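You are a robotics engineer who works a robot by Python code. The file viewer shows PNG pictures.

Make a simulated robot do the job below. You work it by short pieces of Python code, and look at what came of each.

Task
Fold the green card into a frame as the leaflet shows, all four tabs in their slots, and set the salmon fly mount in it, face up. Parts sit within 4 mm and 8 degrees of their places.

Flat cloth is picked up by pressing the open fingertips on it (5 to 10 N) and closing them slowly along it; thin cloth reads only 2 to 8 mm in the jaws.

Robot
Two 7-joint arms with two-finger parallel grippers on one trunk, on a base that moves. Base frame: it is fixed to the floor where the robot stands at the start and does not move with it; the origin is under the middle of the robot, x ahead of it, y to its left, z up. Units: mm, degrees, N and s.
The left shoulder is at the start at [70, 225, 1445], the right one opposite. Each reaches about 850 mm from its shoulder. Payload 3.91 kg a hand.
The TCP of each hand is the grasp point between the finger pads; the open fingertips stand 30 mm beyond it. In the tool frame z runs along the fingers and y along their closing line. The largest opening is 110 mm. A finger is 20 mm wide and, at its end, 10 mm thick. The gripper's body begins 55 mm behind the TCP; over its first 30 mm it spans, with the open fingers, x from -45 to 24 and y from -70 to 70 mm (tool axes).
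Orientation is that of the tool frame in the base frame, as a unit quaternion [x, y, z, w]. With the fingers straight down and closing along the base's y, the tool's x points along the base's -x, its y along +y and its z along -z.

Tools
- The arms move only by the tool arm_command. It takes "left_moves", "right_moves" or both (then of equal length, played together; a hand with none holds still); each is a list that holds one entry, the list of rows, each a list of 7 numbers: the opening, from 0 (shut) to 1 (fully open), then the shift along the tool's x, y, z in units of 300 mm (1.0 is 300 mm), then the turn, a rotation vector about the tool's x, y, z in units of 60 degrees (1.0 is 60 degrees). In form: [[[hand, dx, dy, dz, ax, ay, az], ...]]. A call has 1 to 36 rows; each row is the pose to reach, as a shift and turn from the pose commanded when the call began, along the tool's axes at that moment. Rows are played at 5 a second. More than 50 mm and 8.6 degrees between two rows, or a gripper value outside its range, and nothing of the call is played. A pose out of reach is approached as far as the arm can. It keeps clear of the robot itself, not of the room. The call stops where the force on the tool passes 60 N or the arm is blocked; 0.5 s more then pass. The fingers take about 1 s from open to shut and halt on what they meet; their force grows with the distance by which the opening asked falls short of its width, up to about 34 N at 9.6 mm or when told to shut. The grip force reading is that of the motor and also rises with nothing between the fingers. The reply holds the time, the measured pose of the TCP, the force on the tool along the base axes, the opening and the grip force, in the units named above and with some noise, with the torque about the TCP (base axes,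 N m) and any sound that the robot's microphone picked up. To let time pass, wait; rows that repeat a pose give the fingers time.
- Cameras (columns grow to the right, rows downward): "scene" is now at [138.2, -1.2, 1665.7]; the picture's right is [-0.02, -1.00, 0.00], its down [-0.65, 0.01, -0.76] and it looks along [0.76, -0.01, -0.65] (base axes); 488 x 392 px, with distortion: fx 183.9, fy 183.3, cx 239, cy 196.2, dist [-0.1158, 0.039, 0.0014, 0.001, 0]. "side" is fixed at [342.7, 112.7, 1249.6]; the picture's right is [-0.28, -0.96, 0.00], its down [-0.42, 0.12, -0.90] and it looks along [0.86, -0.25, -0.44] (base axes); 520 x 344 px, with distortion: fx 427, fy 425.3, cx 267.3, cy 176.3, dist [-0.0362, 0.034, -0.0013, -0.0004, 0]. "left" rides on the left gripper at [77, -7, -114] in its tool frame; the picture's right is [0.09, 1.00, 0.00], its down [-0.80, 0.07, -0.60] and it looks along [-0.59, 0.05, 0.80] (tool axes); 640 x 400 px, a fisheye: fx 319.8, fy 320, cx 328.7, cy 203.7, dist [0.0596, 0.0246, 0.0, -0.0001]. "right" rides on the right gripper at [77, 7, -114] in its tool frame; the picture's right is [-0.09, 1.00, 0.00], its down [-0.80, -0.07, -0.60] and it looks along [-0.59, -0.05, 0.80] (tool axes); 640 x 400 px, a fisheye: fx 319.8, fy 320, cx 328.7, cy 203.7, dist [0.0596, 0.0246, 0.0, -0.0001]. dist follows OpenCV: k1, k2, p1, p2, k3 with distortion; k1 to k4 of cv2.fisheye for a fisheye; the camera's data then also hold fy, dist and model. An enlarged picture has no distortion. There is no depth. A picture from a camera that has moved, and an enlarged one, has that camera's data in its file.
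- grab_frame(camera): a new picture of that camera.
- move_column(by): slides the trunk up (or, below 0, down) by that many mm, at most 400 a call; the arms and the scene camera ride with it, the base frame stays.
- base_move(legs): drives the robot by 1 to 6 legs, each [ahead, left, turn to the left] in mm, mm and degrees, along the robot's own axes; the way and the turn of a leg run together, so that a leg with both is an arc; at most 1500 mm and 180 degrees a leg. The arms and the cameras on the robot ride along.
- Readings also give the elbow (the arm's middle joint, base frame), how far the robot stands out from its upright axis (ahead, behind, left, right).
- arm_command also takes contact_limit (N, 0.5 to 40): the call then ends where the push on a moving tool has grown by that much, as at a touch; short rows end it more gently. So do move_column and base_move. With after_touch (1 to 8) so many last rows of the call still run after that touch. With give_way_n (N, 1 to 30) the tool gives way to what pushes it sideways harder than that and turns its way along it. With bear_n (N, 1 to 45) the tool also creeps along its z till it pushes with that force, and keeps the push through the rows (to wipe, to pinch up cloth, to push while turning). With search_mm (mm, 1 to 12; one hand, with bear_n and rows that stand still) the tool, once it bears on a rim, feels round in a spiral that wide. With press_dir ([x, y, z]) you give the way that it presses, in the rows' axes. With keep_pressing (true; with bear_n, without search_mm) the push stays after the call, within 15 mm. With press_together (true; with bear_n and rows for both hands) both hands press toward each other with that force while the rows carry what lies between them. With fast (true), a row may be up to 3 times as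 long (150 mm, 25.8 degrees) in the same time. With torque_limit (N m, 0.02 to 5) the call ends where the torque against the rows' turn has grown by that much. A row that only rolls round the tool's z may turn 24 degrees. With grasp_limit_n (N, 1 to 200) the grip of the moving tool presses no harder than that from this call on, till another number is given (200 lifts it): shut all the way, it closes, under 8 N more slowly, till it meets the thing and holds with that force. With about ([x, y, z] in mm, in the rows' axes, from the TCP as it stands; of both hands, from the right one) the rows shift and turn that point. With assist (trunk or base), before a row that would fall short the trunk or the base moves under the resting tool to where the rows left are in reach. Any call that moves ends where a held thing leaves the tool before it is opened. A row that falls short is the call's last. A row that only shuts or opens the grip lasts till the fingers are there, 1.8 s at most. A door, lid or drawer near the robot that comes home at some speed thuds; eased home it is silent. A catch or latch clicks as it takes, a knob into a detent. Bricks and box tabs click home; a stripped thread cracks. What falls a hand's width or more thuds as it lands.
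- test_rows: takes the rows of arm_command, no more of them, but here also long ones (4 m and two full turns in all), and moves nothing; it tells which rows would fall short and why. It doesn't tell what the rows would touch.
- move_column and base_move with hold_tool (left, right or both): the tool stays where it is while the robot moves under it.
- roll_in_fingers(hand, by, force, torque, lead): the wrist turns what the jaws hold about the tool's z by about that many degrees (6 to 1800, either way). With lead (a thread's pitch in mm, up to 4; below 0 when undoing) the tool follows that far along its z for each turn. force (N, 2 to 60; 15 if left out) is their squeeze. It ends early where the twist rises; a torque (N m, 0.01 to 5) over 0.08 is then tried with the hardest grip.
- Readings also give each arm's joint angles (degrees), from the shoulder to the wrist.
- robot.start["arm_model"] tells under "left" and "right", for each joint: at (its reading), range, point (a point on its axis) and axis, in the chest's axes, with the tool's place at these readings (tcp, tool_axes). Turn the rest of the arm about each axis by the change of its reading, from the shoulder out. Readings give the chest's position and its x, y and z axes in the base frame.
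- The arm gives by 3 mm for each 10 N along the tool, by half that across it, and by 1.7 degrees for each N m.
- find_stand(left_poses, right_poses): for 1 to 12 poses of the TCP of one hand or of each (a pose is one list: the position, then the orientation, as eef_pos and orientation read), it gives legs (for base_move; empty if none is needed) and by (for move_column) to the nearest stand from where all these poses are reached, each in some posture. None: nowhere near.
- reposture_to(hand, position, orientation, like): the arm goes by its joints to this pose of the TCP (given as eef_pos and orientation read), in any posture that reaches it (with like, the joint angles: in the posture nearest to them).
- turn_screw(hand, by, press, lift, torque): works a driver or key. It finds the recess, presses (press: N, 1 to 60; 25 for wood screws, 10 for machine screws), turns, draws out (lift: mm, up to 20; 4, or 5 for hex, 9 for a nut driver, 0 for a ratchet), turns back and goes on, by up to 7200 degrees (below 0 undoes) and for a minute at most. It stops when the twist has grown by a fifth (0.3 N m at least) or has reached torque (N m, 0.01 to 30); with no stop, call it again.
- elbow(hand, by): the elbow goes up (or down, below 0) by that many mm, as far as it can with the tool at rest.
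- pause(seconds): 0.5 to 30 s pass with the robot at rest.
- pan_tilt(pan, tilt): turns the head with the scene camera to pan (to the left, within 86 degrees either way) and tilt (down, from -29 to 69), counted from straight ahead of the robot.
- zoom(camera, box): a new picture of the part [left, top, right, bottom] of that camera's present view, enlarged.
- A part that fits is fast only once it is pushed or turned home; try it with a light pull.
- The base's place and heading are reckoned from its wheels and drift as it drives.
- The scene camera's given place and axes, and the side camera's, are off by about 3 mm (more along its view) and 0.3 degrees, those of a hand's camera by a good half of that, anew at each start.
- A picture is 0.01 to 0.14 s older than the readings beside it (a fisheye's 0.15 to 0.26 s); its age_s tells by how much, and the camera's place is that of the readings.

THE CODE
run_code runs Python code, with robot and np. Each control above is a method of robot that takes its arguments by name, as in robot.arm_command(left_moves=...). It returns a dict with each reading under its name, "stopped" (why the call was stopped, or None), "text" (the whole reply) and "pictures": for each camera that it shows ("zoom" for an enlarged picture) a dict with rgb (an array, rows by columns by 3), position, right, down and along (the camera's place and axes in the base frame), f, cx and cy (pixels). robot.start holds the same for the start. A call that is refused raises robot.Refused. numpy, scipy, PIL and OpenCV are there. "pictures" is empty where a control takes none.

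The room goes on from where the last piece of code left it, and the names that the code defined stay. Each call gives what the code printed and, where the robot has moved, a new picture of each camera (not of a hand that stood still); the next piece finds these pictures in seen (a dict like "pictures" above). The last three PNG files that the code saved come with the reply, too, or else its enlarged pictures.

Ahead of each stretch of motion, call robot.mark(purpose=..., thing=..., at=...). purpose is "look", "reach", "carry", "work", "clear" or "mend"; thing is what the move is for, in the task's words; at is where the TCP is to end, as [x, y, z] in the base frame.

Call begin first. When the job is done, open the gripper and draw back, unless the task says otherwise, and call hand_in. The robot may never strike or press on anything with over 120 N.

Request:
begin()

```text
The code runs in /workdir/runs/start0.
time: 0.0
left_eef_pos: [279.9, 128.2, 1049.9]
left_orientation: [0.0, 1.0, 0.0, -0.001]
left_ft_force: [0.8, -0.1, 0.3]
left_ft_torque: [-0.01, 0.0, 0.02]
left_opening: 110.0
left_finger_force: 0.0
left_joint angles: [-26.8, 9.9, -20.9, 132.5, -3.9, -104.1, 26.8]
left_elbow: [-44.5, 273.2, 1169.9]
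right_eef_pos: [422.2, -134.0, 996.4]
right_orientation: [0.0, 1.0, 0.001, 0.0]
right_ft_force: [-0.2, 0.4, -0.2]
right_ft_torque: [0.01, 0.01, 0.02]
right_opening: 110.3
right_finger_force: 0.0
right_joint angles: [-3.2, -1.2, -11.2, 103.0, -10.4, -100.2, 21.3]
right_elbow: [72.4, -213.1, 1143.6]
trunk travel left (down, up): [-940.0, 0.0]
robot x, y, heading: [-2.3, 0.1, 0.0]
stands out: [471.0, 265.0, 335.0, 281.0]
chest position: [2.7, 0.2, 1445.3]
chest axes: [[1.0, 0.0, -0.002], [0.0, 1.0, -0.0001], [0.002, 0.0001, 1.0]]
head pan, tilt: [-1.0, 40.1]
at 0 s; pictures: scene, right, left, side
```

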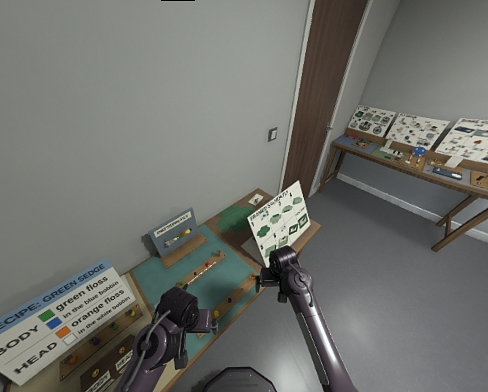

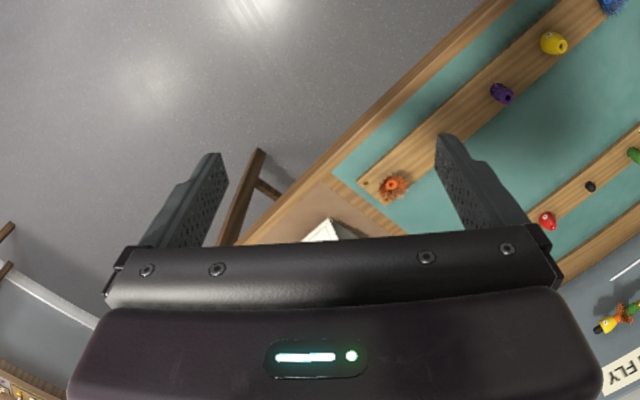

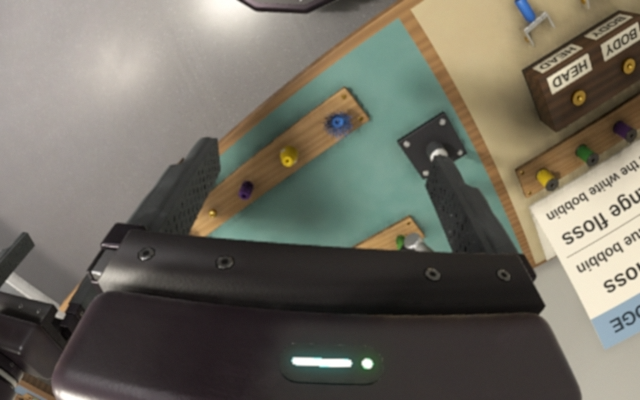

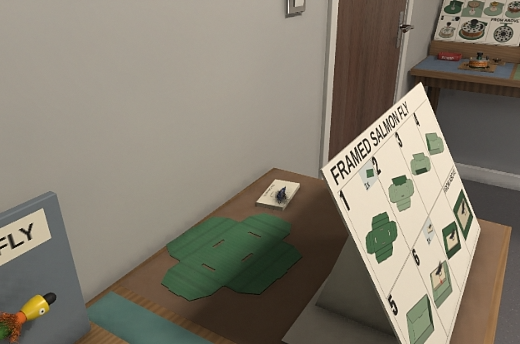

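```python
from PIL import Image
import cv2
print(robot.start.keys())
def save(p,n): Image.fromarray(p['rgb']).save(n)
r=robot.zoom(camera='side',box=[310,70,500,344]); p=r['pictures']['zoom']; print({k:v for k,v in p.items() if k!='rgb'},p['rgb'].shape); save(p,'a.png')
r=robot.zoom(camera='side',box=[150,165,320,310]); p=r['pictures']['zoom']; print({k:v for k,v in p.items() if k!='rgb'},p['rgb'].shape); save(p,'b.png')
r=robot.zoom(camera='scene',box=[235,175,325,270]); p=r['pictures']['zoom']; print({k:v for k,v in p.items() if k!='rgb'},p['rgb'].shape); save(p,'c.png')
print(robot.start['arm_model'])
```

```text
dict_keys(['stopped', 'text', 'time', 'left_eef_pos', 'left_orientation', 'left_ft_force', 'left_ft_torque', 'left_opening', 'left_finger_force', 'left_joint angles', 'left_elbow', 'right_eef_pos', 'right_orientation', 'right_ft_force', 'right_ft_torque', 'right_opening', 'right_finger_force', 'right_joint angles', 'right_elbow', 'trunk travel left (down, up)', 'robot x, y, heading', 'stands out', 'chest position', 'chest axes', 'head pan, tilt', 'pictures', 'arm_model'])
{'position': array([ 342.7,  112.7, 1249.6]), 'right': array([-0.2805, -0.9598,  0.    ]), 'down': array([-0.424 ,  0.1239, -0.8972]), 'along': array([ 0.8611, -0.2517, -0.4417]), 'f': 532.5, 'cx': 182.0, 'cy': 133.9, 'age_s': 0.044} (347, 520, 3)
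{'position': array([ 342.7,  112.7, 1249.6]), 'right': array([-0.2805, -0.9598,  0.    ]), 'down': array([-0.424 ,  0.1239, -0.8972]), 'along': array([ 0.8611, -0.2517, -0.4417]), 'f': 1010.3, 'cx': 336.9, 'cy': 26.8, 'age_s': 0.044} (347, 520, 3)
{'position': array([ 1.3820e+02, -1.2000e+00,  1.6657e+03]), 'right': array([-1.730e-02, -9.998e-01,  2.000e-04]), 'down': array([-0.6456,  0.0111, -0.7636]), 'along': array([ 0.7635, -0.0134, -0.6457]), 'f': 729.6, 'cx': 74.6, 'cy': 86.6, 'age_s': 0.049} (392, 488, 3)
{'left': {'at': [-26.76, 9.93, -20.85, 132.53, -3.92, -104.1, 26.78], 'range': [[-66.0, 170.0], [-23.0, 147.0], [-147.0, 147.0], [2.0, 144.0], [-84.0, 84.0], [-115.0, 115.0], [-172.0, 172.0]], 'point': [[67.2, 154.8, 0.3], [67.2, 224.8, 0.4], [27.4, 240.3, -78.9], [-49.2, 269.6, -273.2], [209.9, 160.5, -222.6], [274.8, 127.7, -204.1], [275.0, 127.7, -259.1]], 'axis': [[0.0, -1.0, -0.0001], [0.8938, 0.0001, -0.4485], [0.4418, -0.1726, 0.8804], [-0.3904, -0.9205, 0.0154], [-0.2204, 0.1097, 0.9692], [-0.4506, -0.8927, -0.0014], [-0.003, -0.0001, 1.0]], 'slides': [False, False, False, False, False, False, False], 'tcp': [275.4, 127.7, -394.1], 'tool_axes': [[-1.0, 0.0001, -0.003], [0.0001, 1.0, 0.0001], [0.003, 0.0001, -1.0]]}, 'right': {'at': [-3.21, -1.21, -11.18, 102.97, -10.38, -100.16, 21.31], 'range': [[-66.0, 170.0], [-23.0, 147.0], [-147.0, 147.0], [2.0, 144.0], [-84.0, 84.0], [-115.0, 115.0], [-172.0, 172.0]], 'point': [[67.2, -155.2, 0.3], [67.2, -225.2, 0.3], [62.3, -223.3, -89.6], [70.6, -214.9, -300.2], [349.5, -161.2, -269.6], [418.2, -134.4, -256.2], [418.4, -134.4, -311.1]], 'axis': [[0.0, -1.0, -0.0001], [-0.9985, 0.0, 0.054], [-0.054, 0.0213, -0.9983], [0.1924, -0.9808, -0.0314], [0.1672, 0.0643, -0.9838], [0.3634, -0.9316, 0.0009], [0.003, 0.0002,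 -1.0]], 'slides': [False, False, False, False, False, False, False], 'tcp': [418.8, -134.3, -446.1], 'tool_axes': [[-1.0, 0.0, -0.003], [0.0, 1.0, 0.0002], [0.003, 0.0002, -1.0]]}}
at 0 s; pictures: a.png, b.png, c.png
```

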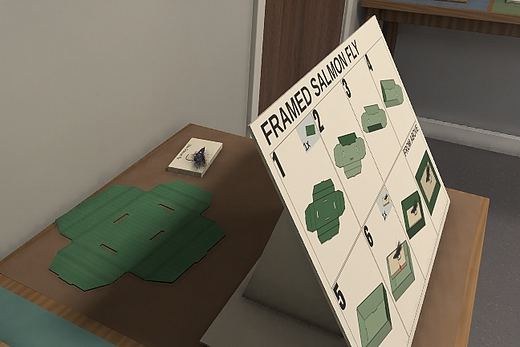

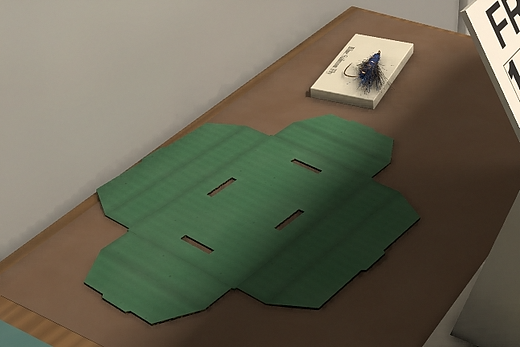

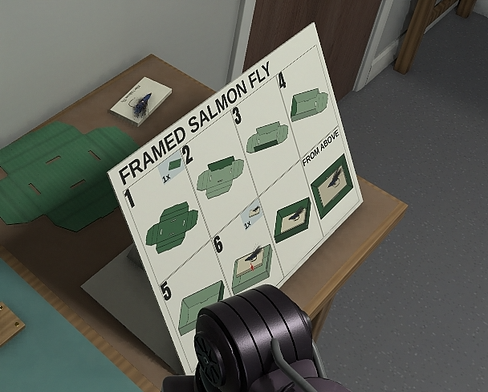

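```python
def Z(cam,box,n=None,scale=2):
    r=robot.zoom(camera=cam,box=box); p=r['pictures']['zoom']
    if n: Image.fromarray(p['rgb']).resize((p['rgb'].shape[1]*scale,p['rgb'].shape[0]*scale),Image.LANCZOS).save(n)
    return p
Z('scene',[250,198,290,238],'a.png');Z('scene',[275,195,315,235],'b.png');Z('scene',[255,218,305,262],'c.png')
```

```text
at 0 s; pictures: a.png, b.png, c.png
```

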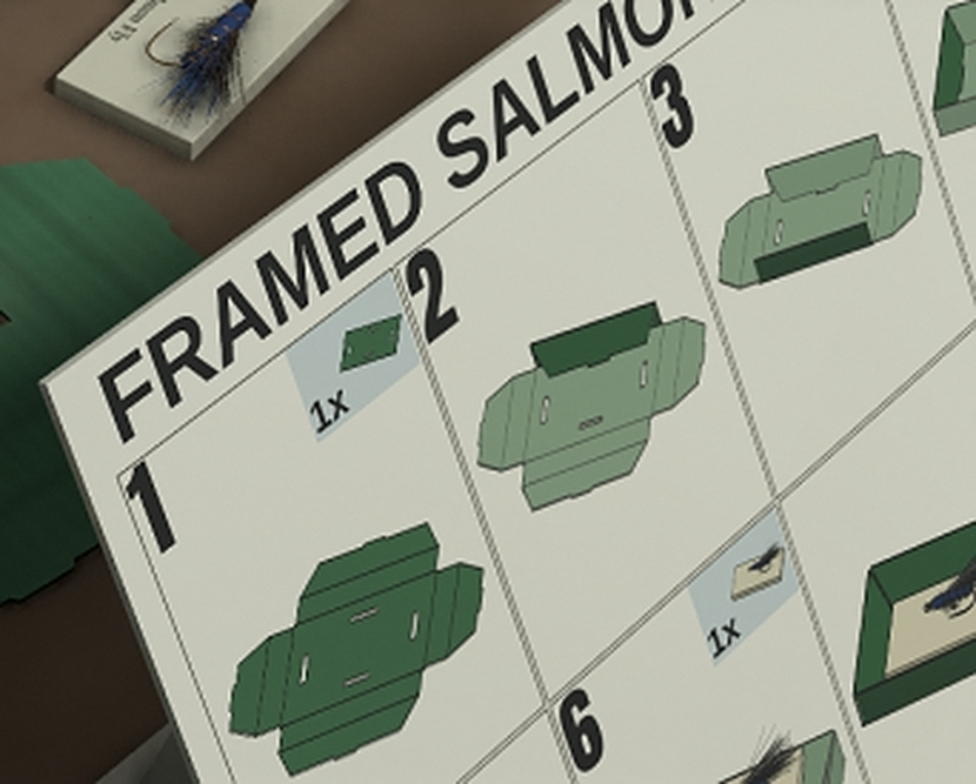

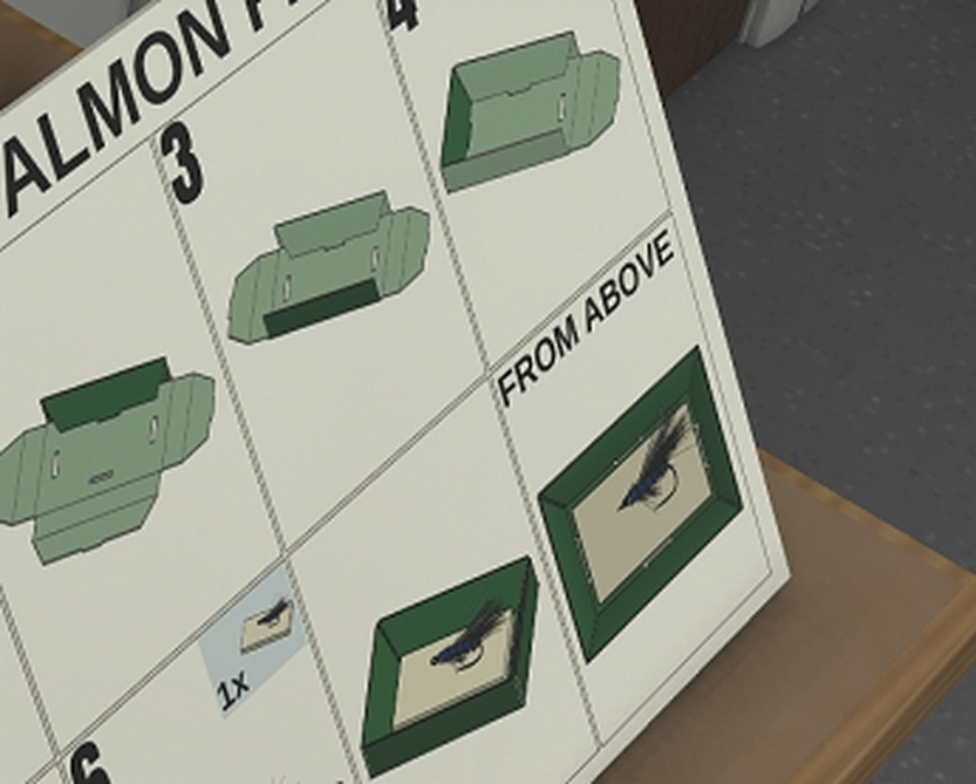

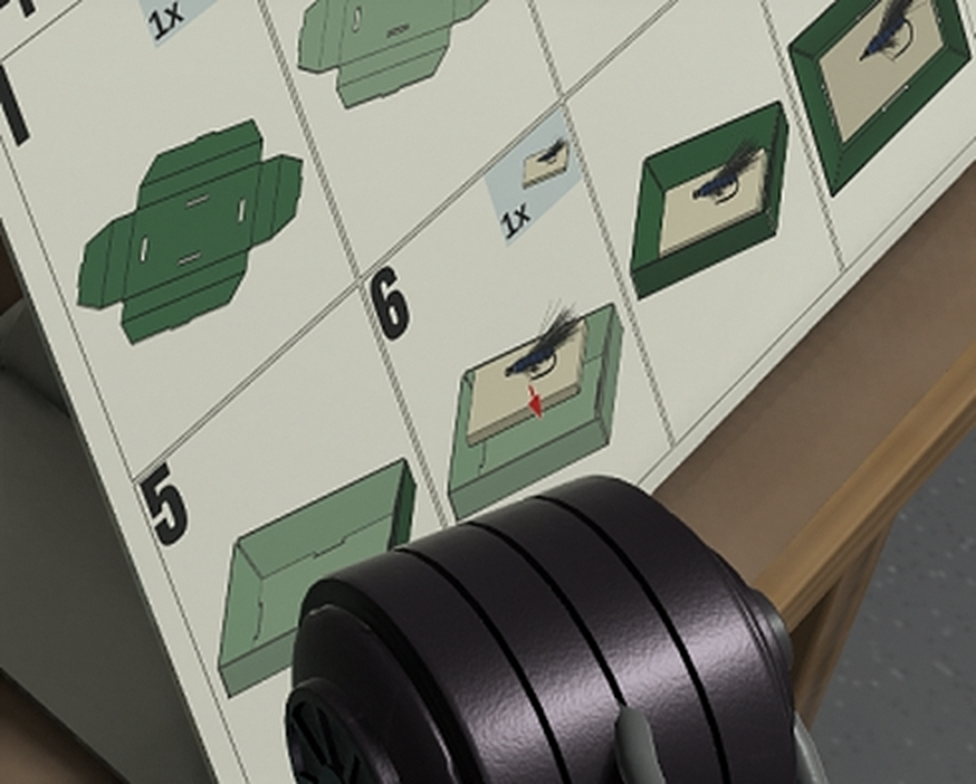

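```python
Z('side',[355,155,425,265],'a.png');Z('side',[385,115,455,215],'b.png');Z('side',[395,195,485,344],'c.png')
```

```text
at 0 s; pictures: a.png, b.png, c.png
```

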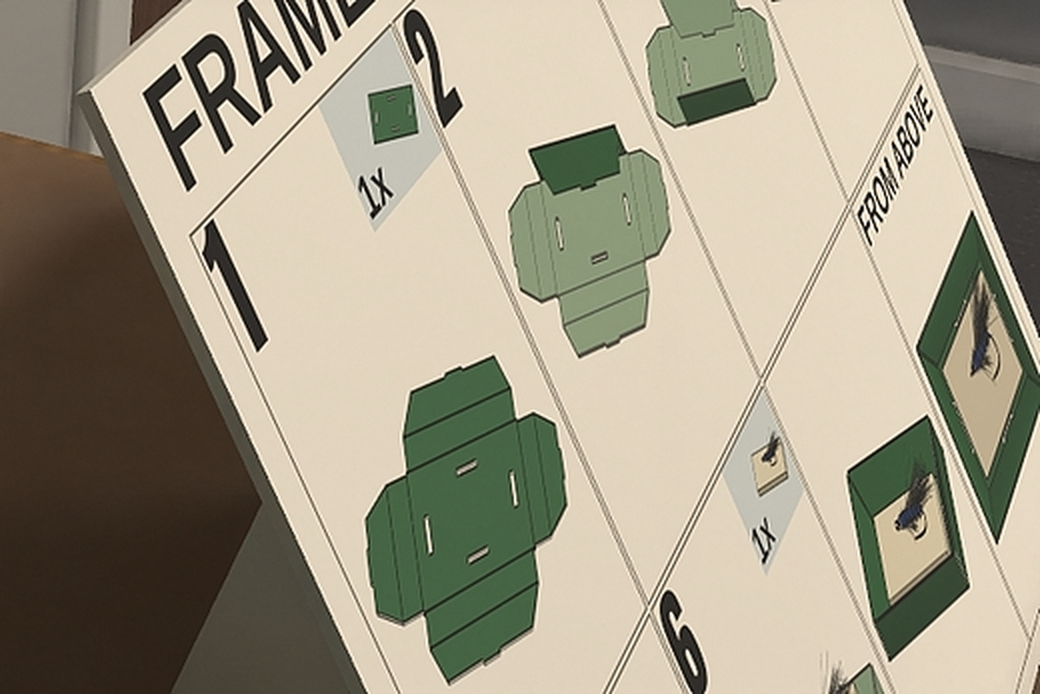

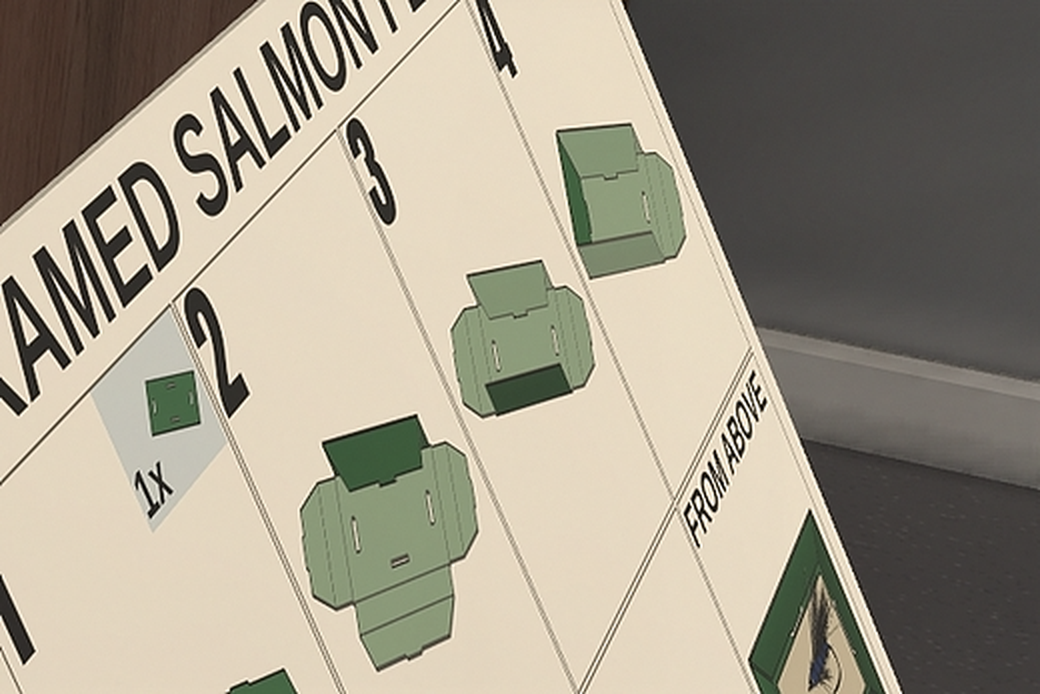

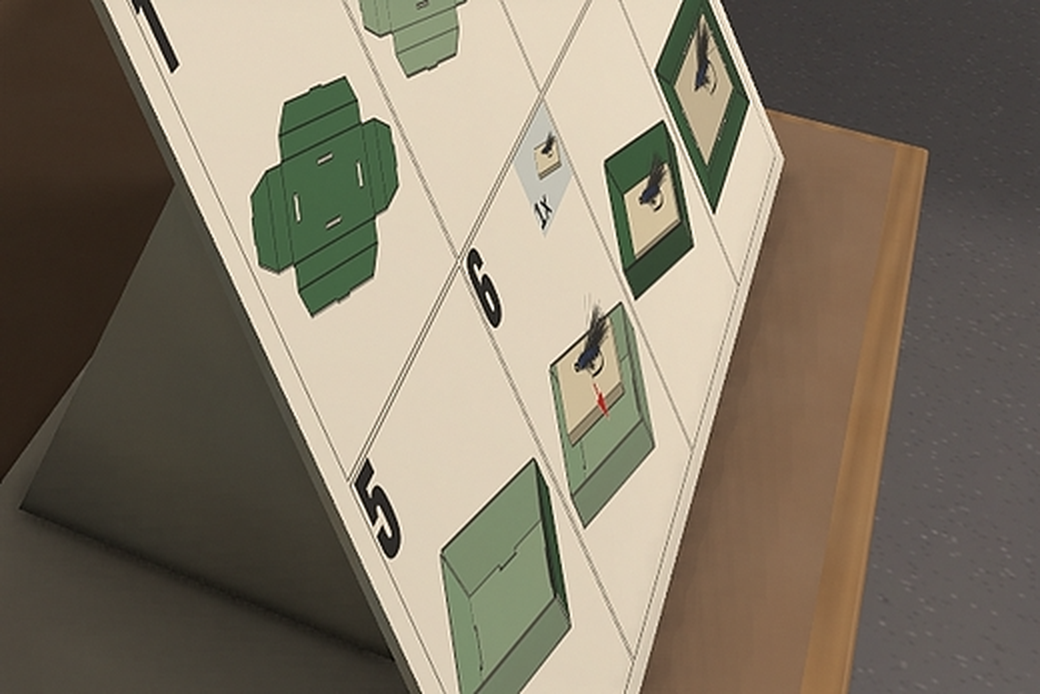

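```python
pa=Z('side',[155,205,310,305],'a.png');pb=Z('scene',[212,192,268,240],'b.png');pc=Z('side',[245,170,315,215],'c.png')
for p in (pa,pb,pc): print({k:v for k,v in p.items() if k!='rgb'},p['rgb'].shape)
```

```text
{'position': array([ 342.7,  112.7, 1249.6]), 'right': array([-0.2805, -0.9598,  0.    ]), 'down': array([-0.424 ,  0.1239, -0.8972]), 'along': array([ 0.8611, -0.2517, -0.4417]), 'f': 1425.2, 'cx': 376.7, 'cy': -91.9, 'age_s': 0.044} (347, 520, 3)
{'position': array([ 1.3820e+02, -1.2000e+00,  1.6657e+03]), 'right': array([-1.730e-02, -9.998e-01,  2.000e-04]), 'down': array([-0.6456,  0.0111, -0.7636]), 'along': array([ 0.7635, -0.0134, -0.6457]), 'f': 1483.2, 'cx': 236.0, 'cy': 34.3, 'age_s': 0.049} (392, 488, 3)
{'position': array([ 342.7,  112.7, 1249.6]), 'right': array([-0.2805, -0.9598,  0.    ]), 'down': array([-0.424 ,  0.1239, -0.8972]), 'along': array([ 0.8611, -0.2517, -0.4417]), 'f': 3168.4, 'cx': 165.6, 'cy': 52.5, 'age_s': 0.044} (347, 520, 3)
at 0 s; pictures: a.png, b.png, c.png
```

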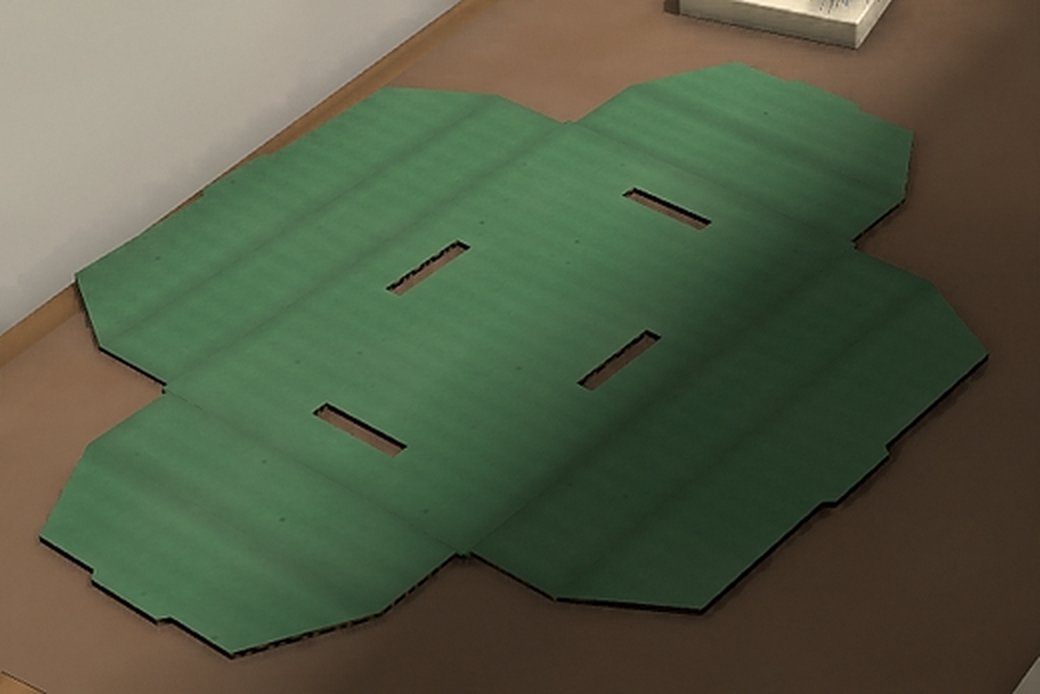

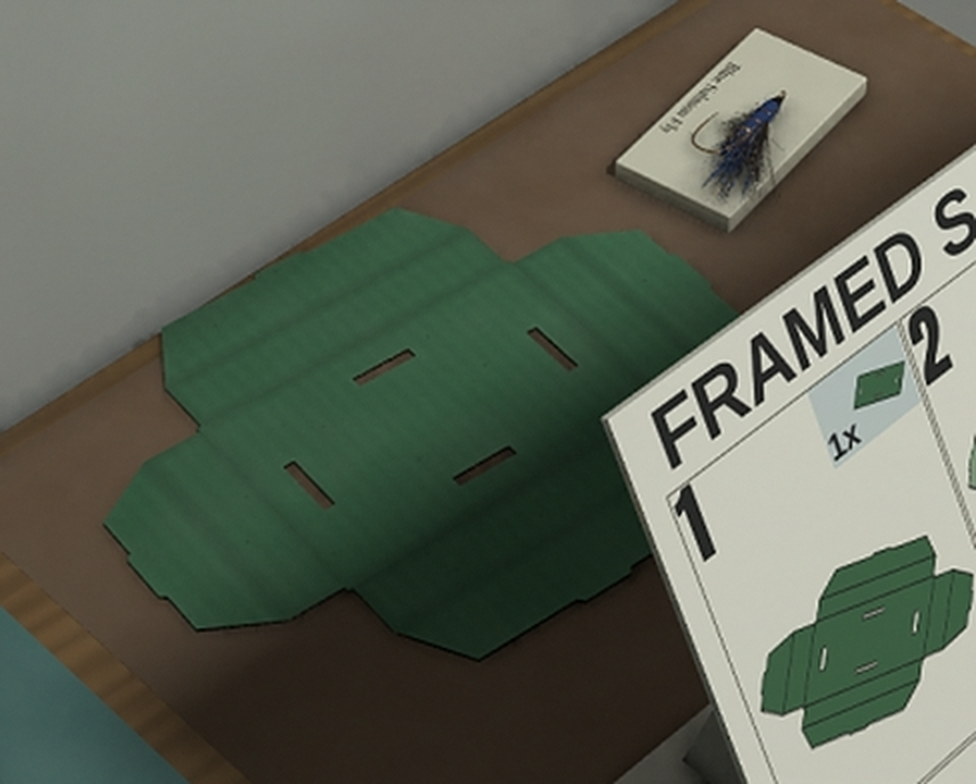

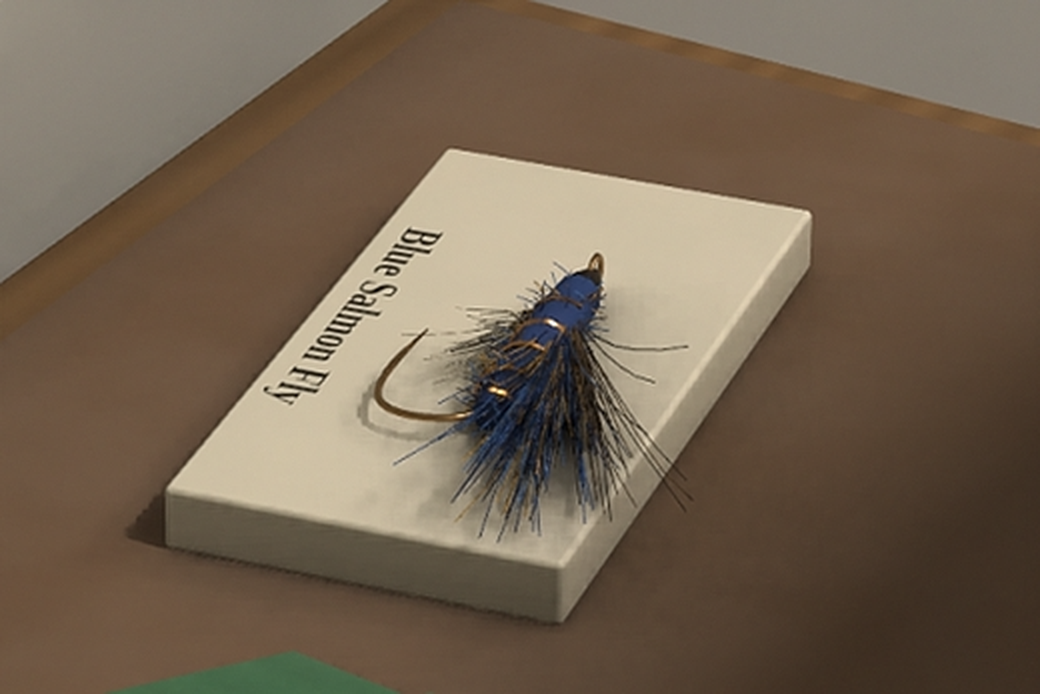

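```python
np.set_printoptions(precision=1,suppress=True,linewidth=160)
def ray(p,uv,s=2):
    u=(uv[0]+0.5)/s-0.5; v=(uv[1]+0.5)/s-0.5
    d=p['along']+p['right']*(u-p['cx'])/p['f']+p['down']*(v-p['cy'])/p['f']
    return np.array(p['position'],float),d/np.linalg.norm(d)
def tri(*rs):
    A=np.zeros((3,3));b=np.zeros(3)
    for o,d in rs:
        M=np.eye(3)-np.outer(d,d);A+=M;b+=M@o
    x=np.linalg.solve(A,b)
    return x,[np.linalg.norm(np.cross(x-o,d)) for o,d in rs]
def onz(p,uv,z,s=2):
    o,d=ray(p,uv,s); return o+d*(z-o[2])/d[2]
pairs={'farL tip':((76,274),(161,328)),'farR tip':((388,87),(394,208)),'farR c':((497,96),(464,225)),'farL c':((99,346),(165,387)),
'left tipfar':((41,536),(104,523)),'left tipnear':((231,652),(197,628)),'nearL c':((557,597),(397,631)),'nearL tip':((702,608),(479,657)),
'right tipfar':((737,62),(640,229)),'slotL a':((326,403),(293,462)),'slotR a':((636,187),(535,327)),'slotF':((459,240),(410,349)),'slotN':((648,330),(510,446))}
for k,(a,b) in pairs.items(): print(k,*tri(ray(pa,a),ray(pb,b)))
for a,b in [((449,150),(757,28)),((811,213),(866,77)),((561,566),(730,216)),((166,491),(615,162)),((561,622),(729,232))]:
    print(*tri(ray(pc,a),ray(pb,b)))
```

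```text
farL tip [992.8 110.2 806.9] [np.float64(0.20093365501453492), np.float64(0.2009336550145713)]
farR tip [1060.5   15.4  808.7] [np.float64(0.5584872155200891), np.float64(0.5584872155199315)]
farR c [1051.7  -14.7  806. ] [np.float64(1.2416258348115967), np.float64(1.2416258348115279)]
farL c [961.4 106.8 805.2] [np.float64(0.1139359761531342), np.float64(0.11393597615318095)]
left tipfar [890.2 125.7 805.8] [np.float64(0.038352380260648744), np.float64(0.03835238026050715)]
left tipnear [839.3  87.8 805.6] [np.float64(0.1816261051588626), np.float64(0.18162610515895702)]
nearL c [837.9  14.4 804.2] [np.float64(0.23140530387957917), np.float64(0.23140530387966987)]
nearL tip [823.9 -15.7 805.6] [np.float64(0.08735894079228836), np.float64(0.08735894079224964)]
right tipfar [1047.9  -88.   806.9] [np.float64(0.22681605071931474), np.float64(0.22681605071954192)]
slotL a [918.3  54.7 807.8] [np.float64(0.10087611514136798), np.float64(0.10087611514133679)]
slotR a [988.6 -41.8 808.8] [np.float64(0.34706930134074787), np.float64(0.34706930134091485)]
slotF [979.5   9.4 806.8] [np.float64(0.1865197313244674), np.float64(0.18651973132429464)]
slotN [926.1 -29.6 806.8] [np.float64(0.1532954077920256), np.float64(0.1532954077923289)]
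[1170.8 -147.9  814.7] [np.float64(0.15064212061139465), np.float64(0.1506421206114287)]
[1134.5 -193.2  815.5] [np.float64(0.5505752314174831), np.float64(0.5505752314177418)]
[1047.4 -125.5  814.2] [np.float64(0.23001601873586722), np.float64(0.23001601873587324)]
[1081.4  -79.1  814.8] [np.float64(0.3223816919427762), np.float64(0.3223816919428517)]
[1046.6 -125.4  805.9] [np.float64(0.16020167055709278), np.float64(0.16020167055729317)]
at 0 s; pictures: none, as the robot has not moved
```

```python
def proj(p,X):
    X=np.asarray(X,float)-p['position']; z=X@p['along']
    x=X@p['right']/z; y=X@p['down']/z
    if 'dist' in p and p.get('dist') is not None and np.any(p['dist']):
        D=p['dist']
        if len(D)==4:
            rr=np.hypot(X@p['right'],X@p['down']); th=np.arctan2(rr,z); td=th*(1+D[0]*th**2+D[1]*th**4+D[2]*th**6+D[3]*th**8)
            x=X@p['right']/np.maximum(rr,1e-9)*td; y=X@p['down']/np.maximum(rr,1e-9)*td
        else:
            r2=x*x+y*y; k=1+D[0]*r2+D[1]*r2**2+D[4]*r2**3
            x,y=x*k+2*D[2]*x*y+D[3]*(r2+2*x*x), y*k+D[2]*(r2+2*y*y)+2*D[3]*x*y
    return np.stack([p['cx']+p['f']*x,p['cy']+p.get('fy',p['f'])*y],-1)
def plan(p,C,U,V,z,ext,res):
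    # U to right, V up
    us=np.arange(ext[0],ext[1],1/res); vs=np.arange(ext[3],ext[2],-1/res)
    uu,vv=np.meshgrid(us,vs)
    X=np.array([C[0],C[1],0])+uu[...,None]*U+vv[...,None]*V; X[...,2]=z
    m=proj(p,X).astype(np.float32)
    return cv2.remap(p['rgb'],m[...,0],m[...,1],cv2.INTER_CUBIC)
zc=806.5
pts={k:onz(pa,v,zc) for k,v in dict(cFL=(165,387),cFR=(568,123),cNR=(855,243),cNL=(463,551)).items()}
print(pts)
C=np.mean(list(pts.values()),0)
U=(pts['cFR']-pts['cFL']+pts['cNR']-pts['cNL']);U/=np.linalg.norm(U);V=np.cross([0,0,1],U)
print(C,U*1000,V*1000,np.degrees(np.arctan2(U[1],U[0])))
for p,n in ((pa,'a.png'),(pb,'b.png')):
    im=plan(p,C,U,V,zc,(-150,150,-125,125),4)
    im=np.clip(im*1.6,0,255).astype(np.uint8)
    Image.fromarray(im).save(n)
ps=robot.zoom(camera='scene',box=[130,150,340,340])['pictures']['zoom']
Image.fromarray(plan(ps,C,U,V,805,(-900,500,-900,300),0.8)).save('c.png')
print(robot.start['pictures']['scene'].keys())
```

```text
{'cFL': array([937.7,  92.3, 806.5]), 'cFR': array([1029.3,  -32.1,  806.5]), 'cNR': array([948.8, -92.9, 806.5]), 'cNL': array([856.7,  32.5, 806.5])}
[943.1  -0.  806.5] [ 592.5 -805.6    0. ] [805.6 592.5  -0. ] -53.664390435152846
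dict_keys(['position', 'right', 'down', 'along', 'f', 'cx', 'cy', 'fy', 'dist', 'model', 'age_s', 'rgb'])
at 0 s; pictures: a.png, b.png, c.png
```

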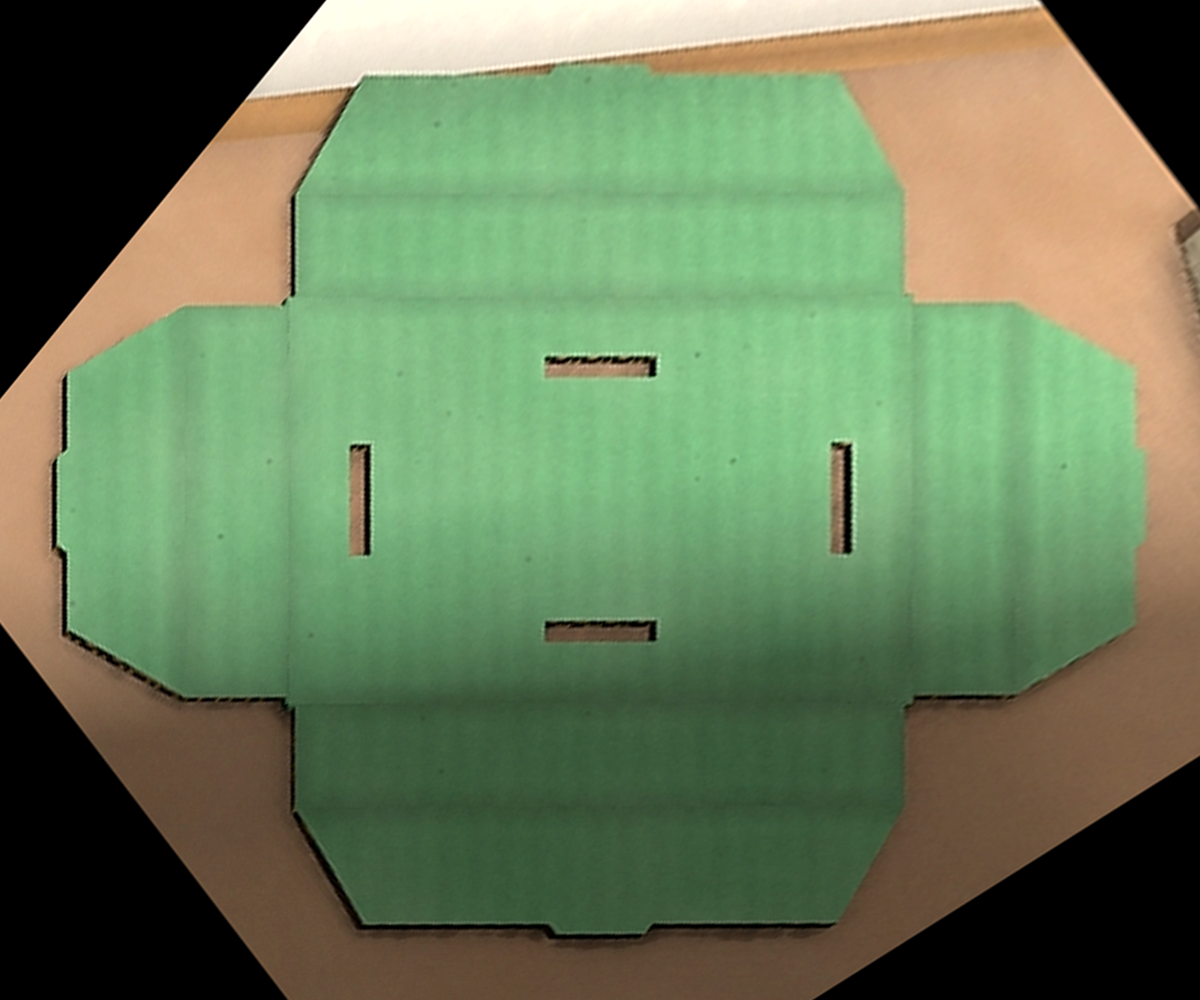

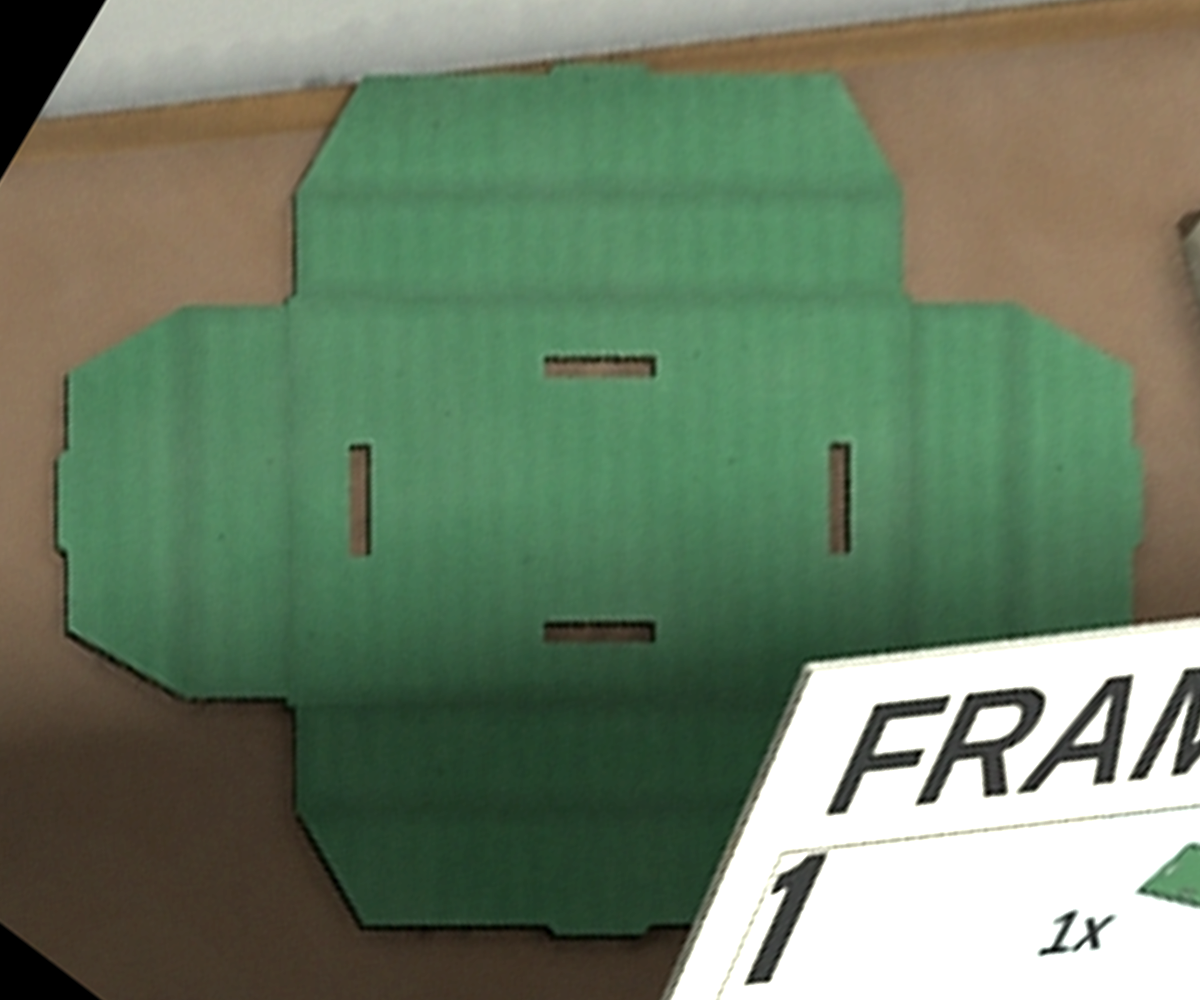

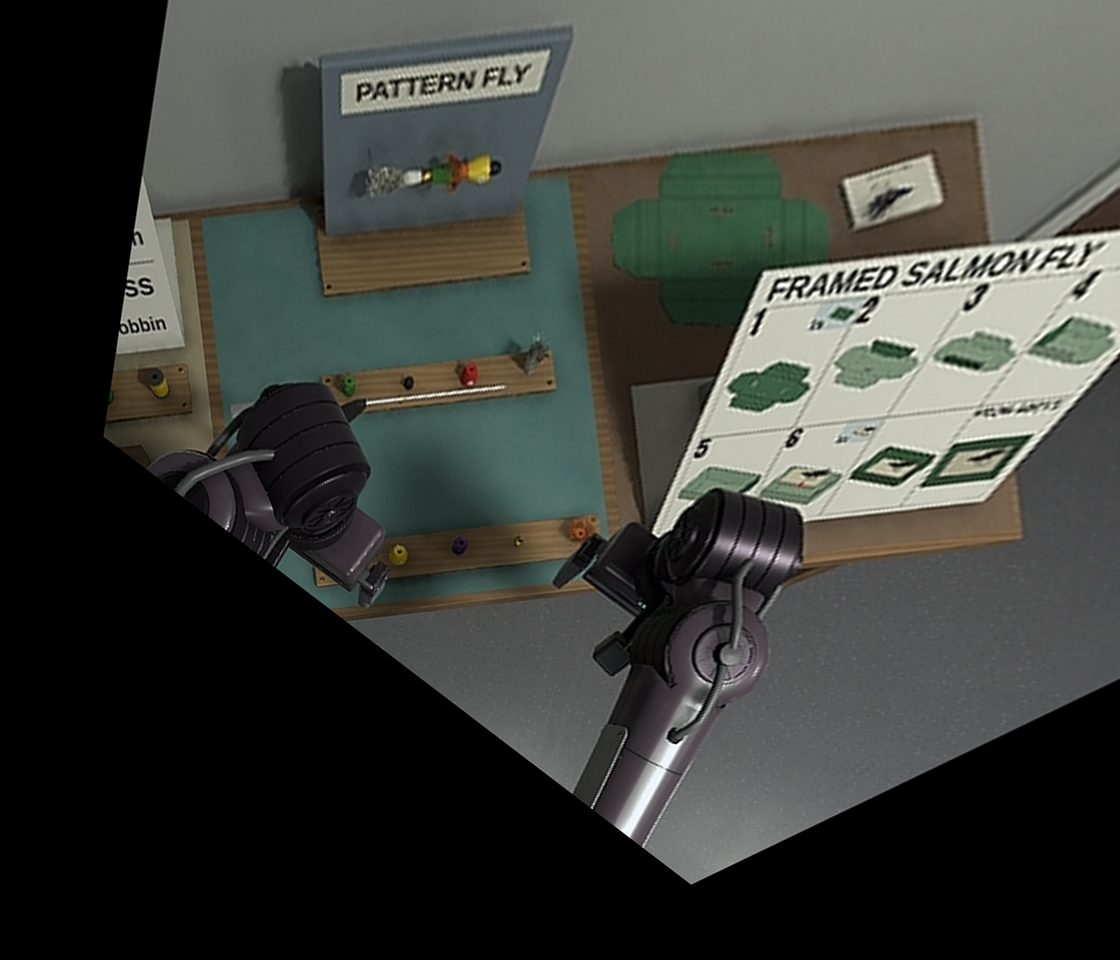

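```python
qa=Z('side',[0,0,520,344],'a.png');qb=Z('scene',[140,110,340,280],'b.png');qc=Z('side',[158,272,222,304],'c.png')
```

```text
at 0 s; pictures: a.png, b.png, c.png
```

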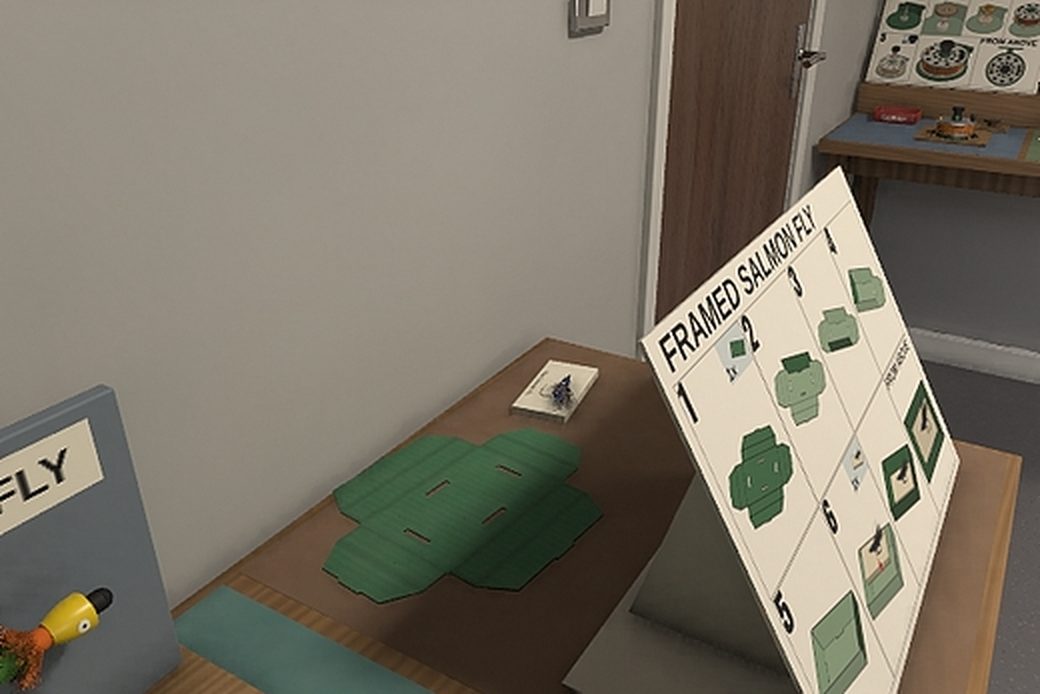

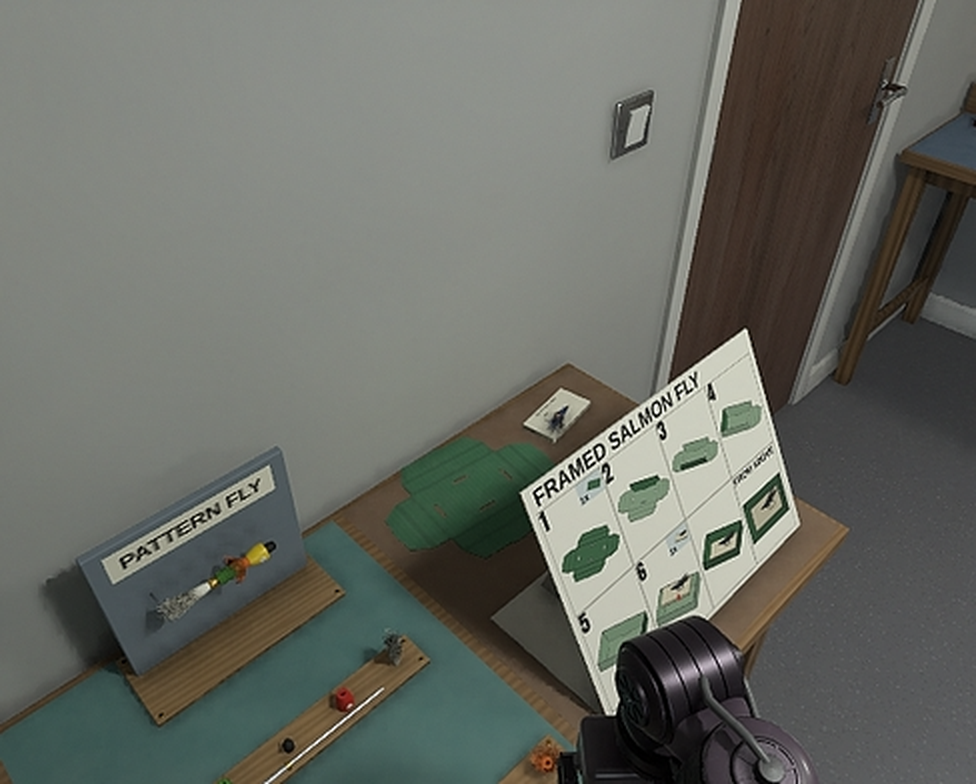

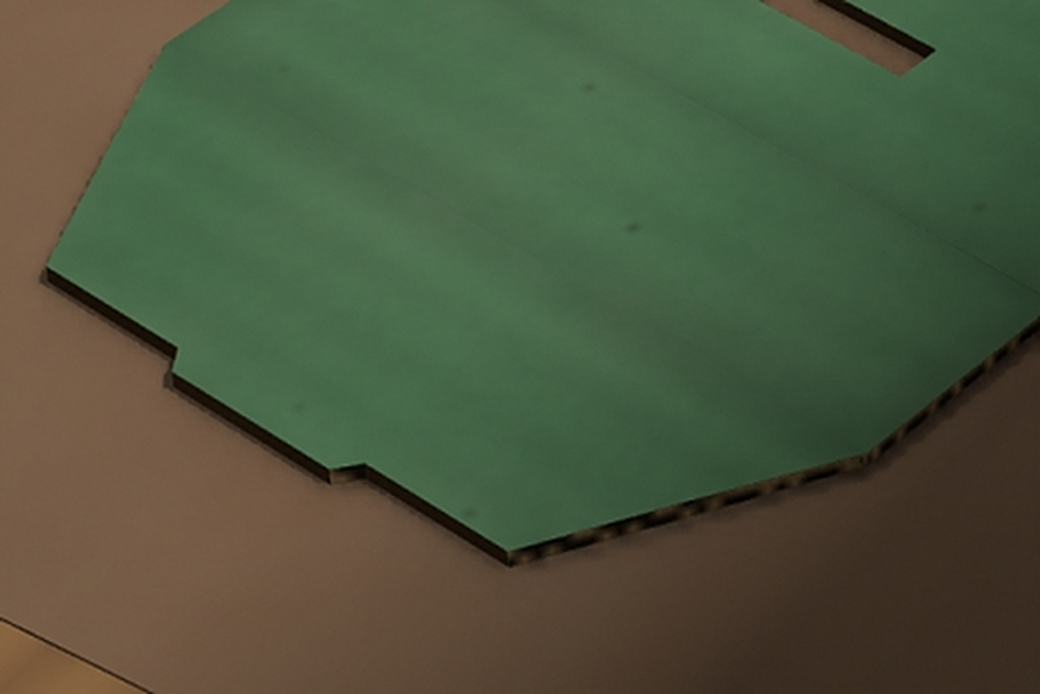

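```python
pr={'benchBR':((549,337),(567,363)),'benchFR':((1021,456),(851,528)),'leafTL':((643,341),(521,492)),'leafTR':((840,166),(746,328)),'leafBR':((960,462),(801,526)),
'footBL':((563,683),(491,617)),'patTR':((113,389),(282,451)),'patTRb':((104,384),(277,446)),'switch':((574,36),(614,160)),'matBR':((224,586),(334,521)),'patBR':((181,664),(306,567)),'handle':((825,56),(906,90)),'wedge':((631,611),(543,588))}
W={}
for k,(a,b) in pr.items():
    W[k],e=tri(ray(qa,a),ray(qb,b)); print(k,W[k],round(e[0],1))
bu=W['benchBR']-onz(qb,(0,728),805);bu[2]=0;bu/=np.linalg.norm(bu);bv=np.cross([0,0,1],bu)
print(np.degrees(np.arctan2(bu[1],bu[0])))
d=W['benchBR']-W['benchFR'];print(np.degrees(np.arctan2(d[1],d[0])))
d=W['leafTR']-W['leafTL'];print(np.degrees(np.arctan2(d[1],d[0])))
C0=C.copy()
def B(x): x=np.asarray(x,float); return np.array([(x-C0)@bu,(x-C0)@bv,x[2]])
for k in W: print(k,B(W[k]))
print('robot',B([0,0,0]),'sidecam',B(pa['position']))
print(onz(qc,(510,550),806.5),onz(qc,(511,566),806.5),onz(qc,(511,566),804.9))
```

```text
benchBR [1240.2 -166.   812.2] 2.4
benchFR [ 869.1 -528.3  803.4] 0.2
leafTL [ 698.5  -48.3 1067. ] 0.3
leafTR [ 978.6 -353.3 1070. ] 0.3
leafBR [ 868.2 -455.5  810.4] 0.4
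footBL [729.7 -19.9 804.8] 0.5
patTR [ 809.9  222.4 1022.3] 0.6
patTRb [ 818.8  229.1 1022. ] 0.1
switch [1321.7 -221.7 1148.7] 1.0
matBR [898.6 200.6 798.7] 0.6
patBR [798.4 220.9 823.1] 0.1
handle [1956.8 -989.6 1030.4] 1.6
wedge [771.5 -87.1 810.1] 1.9
-47.30485199617416
44.307879142706334
-47.43778022191885
benchBR [323.4 105.8 812.2]
benchFR [ 338.  -412.6  803.4]
leafTL [-130.5 -212.5 1067. ]
leafTR [ 283.7 -213.5 1070. ]
leafBR [ 284.  -363.9  810.4]
footBL [-130.2 -170.3  804.8]
patTR [-253.8   52.9 1022.3]
patTRb [-252.7   64.  1022. ]
switch [ 419.6  127.9 1148.7]
matBR [-177.7  103.3  798.7]
patBR [-260.5   43.4  823.1]
handle [1414.7   74.  1030.4]
wedge [ -52.4 -185.1  810.1]
robot [-639.6 -693.1    0. ] sidecam [-490.  -364.9 1249.6]
[838.1  87.9 806.5] [836.   88.1 806.5] [837.8  88.  804.9]
at 0 s; pictures: none, as the robot has not moved
```

```python
ra=Z('scene',[110,230,370,392],'a.png');rb=Z('right',[130,110,350,270],'b.png');rc=Z('left',[140,0,440,200],'c.png')
```

```text
at 0 s; pictures: a.png, b.png, c.png
```

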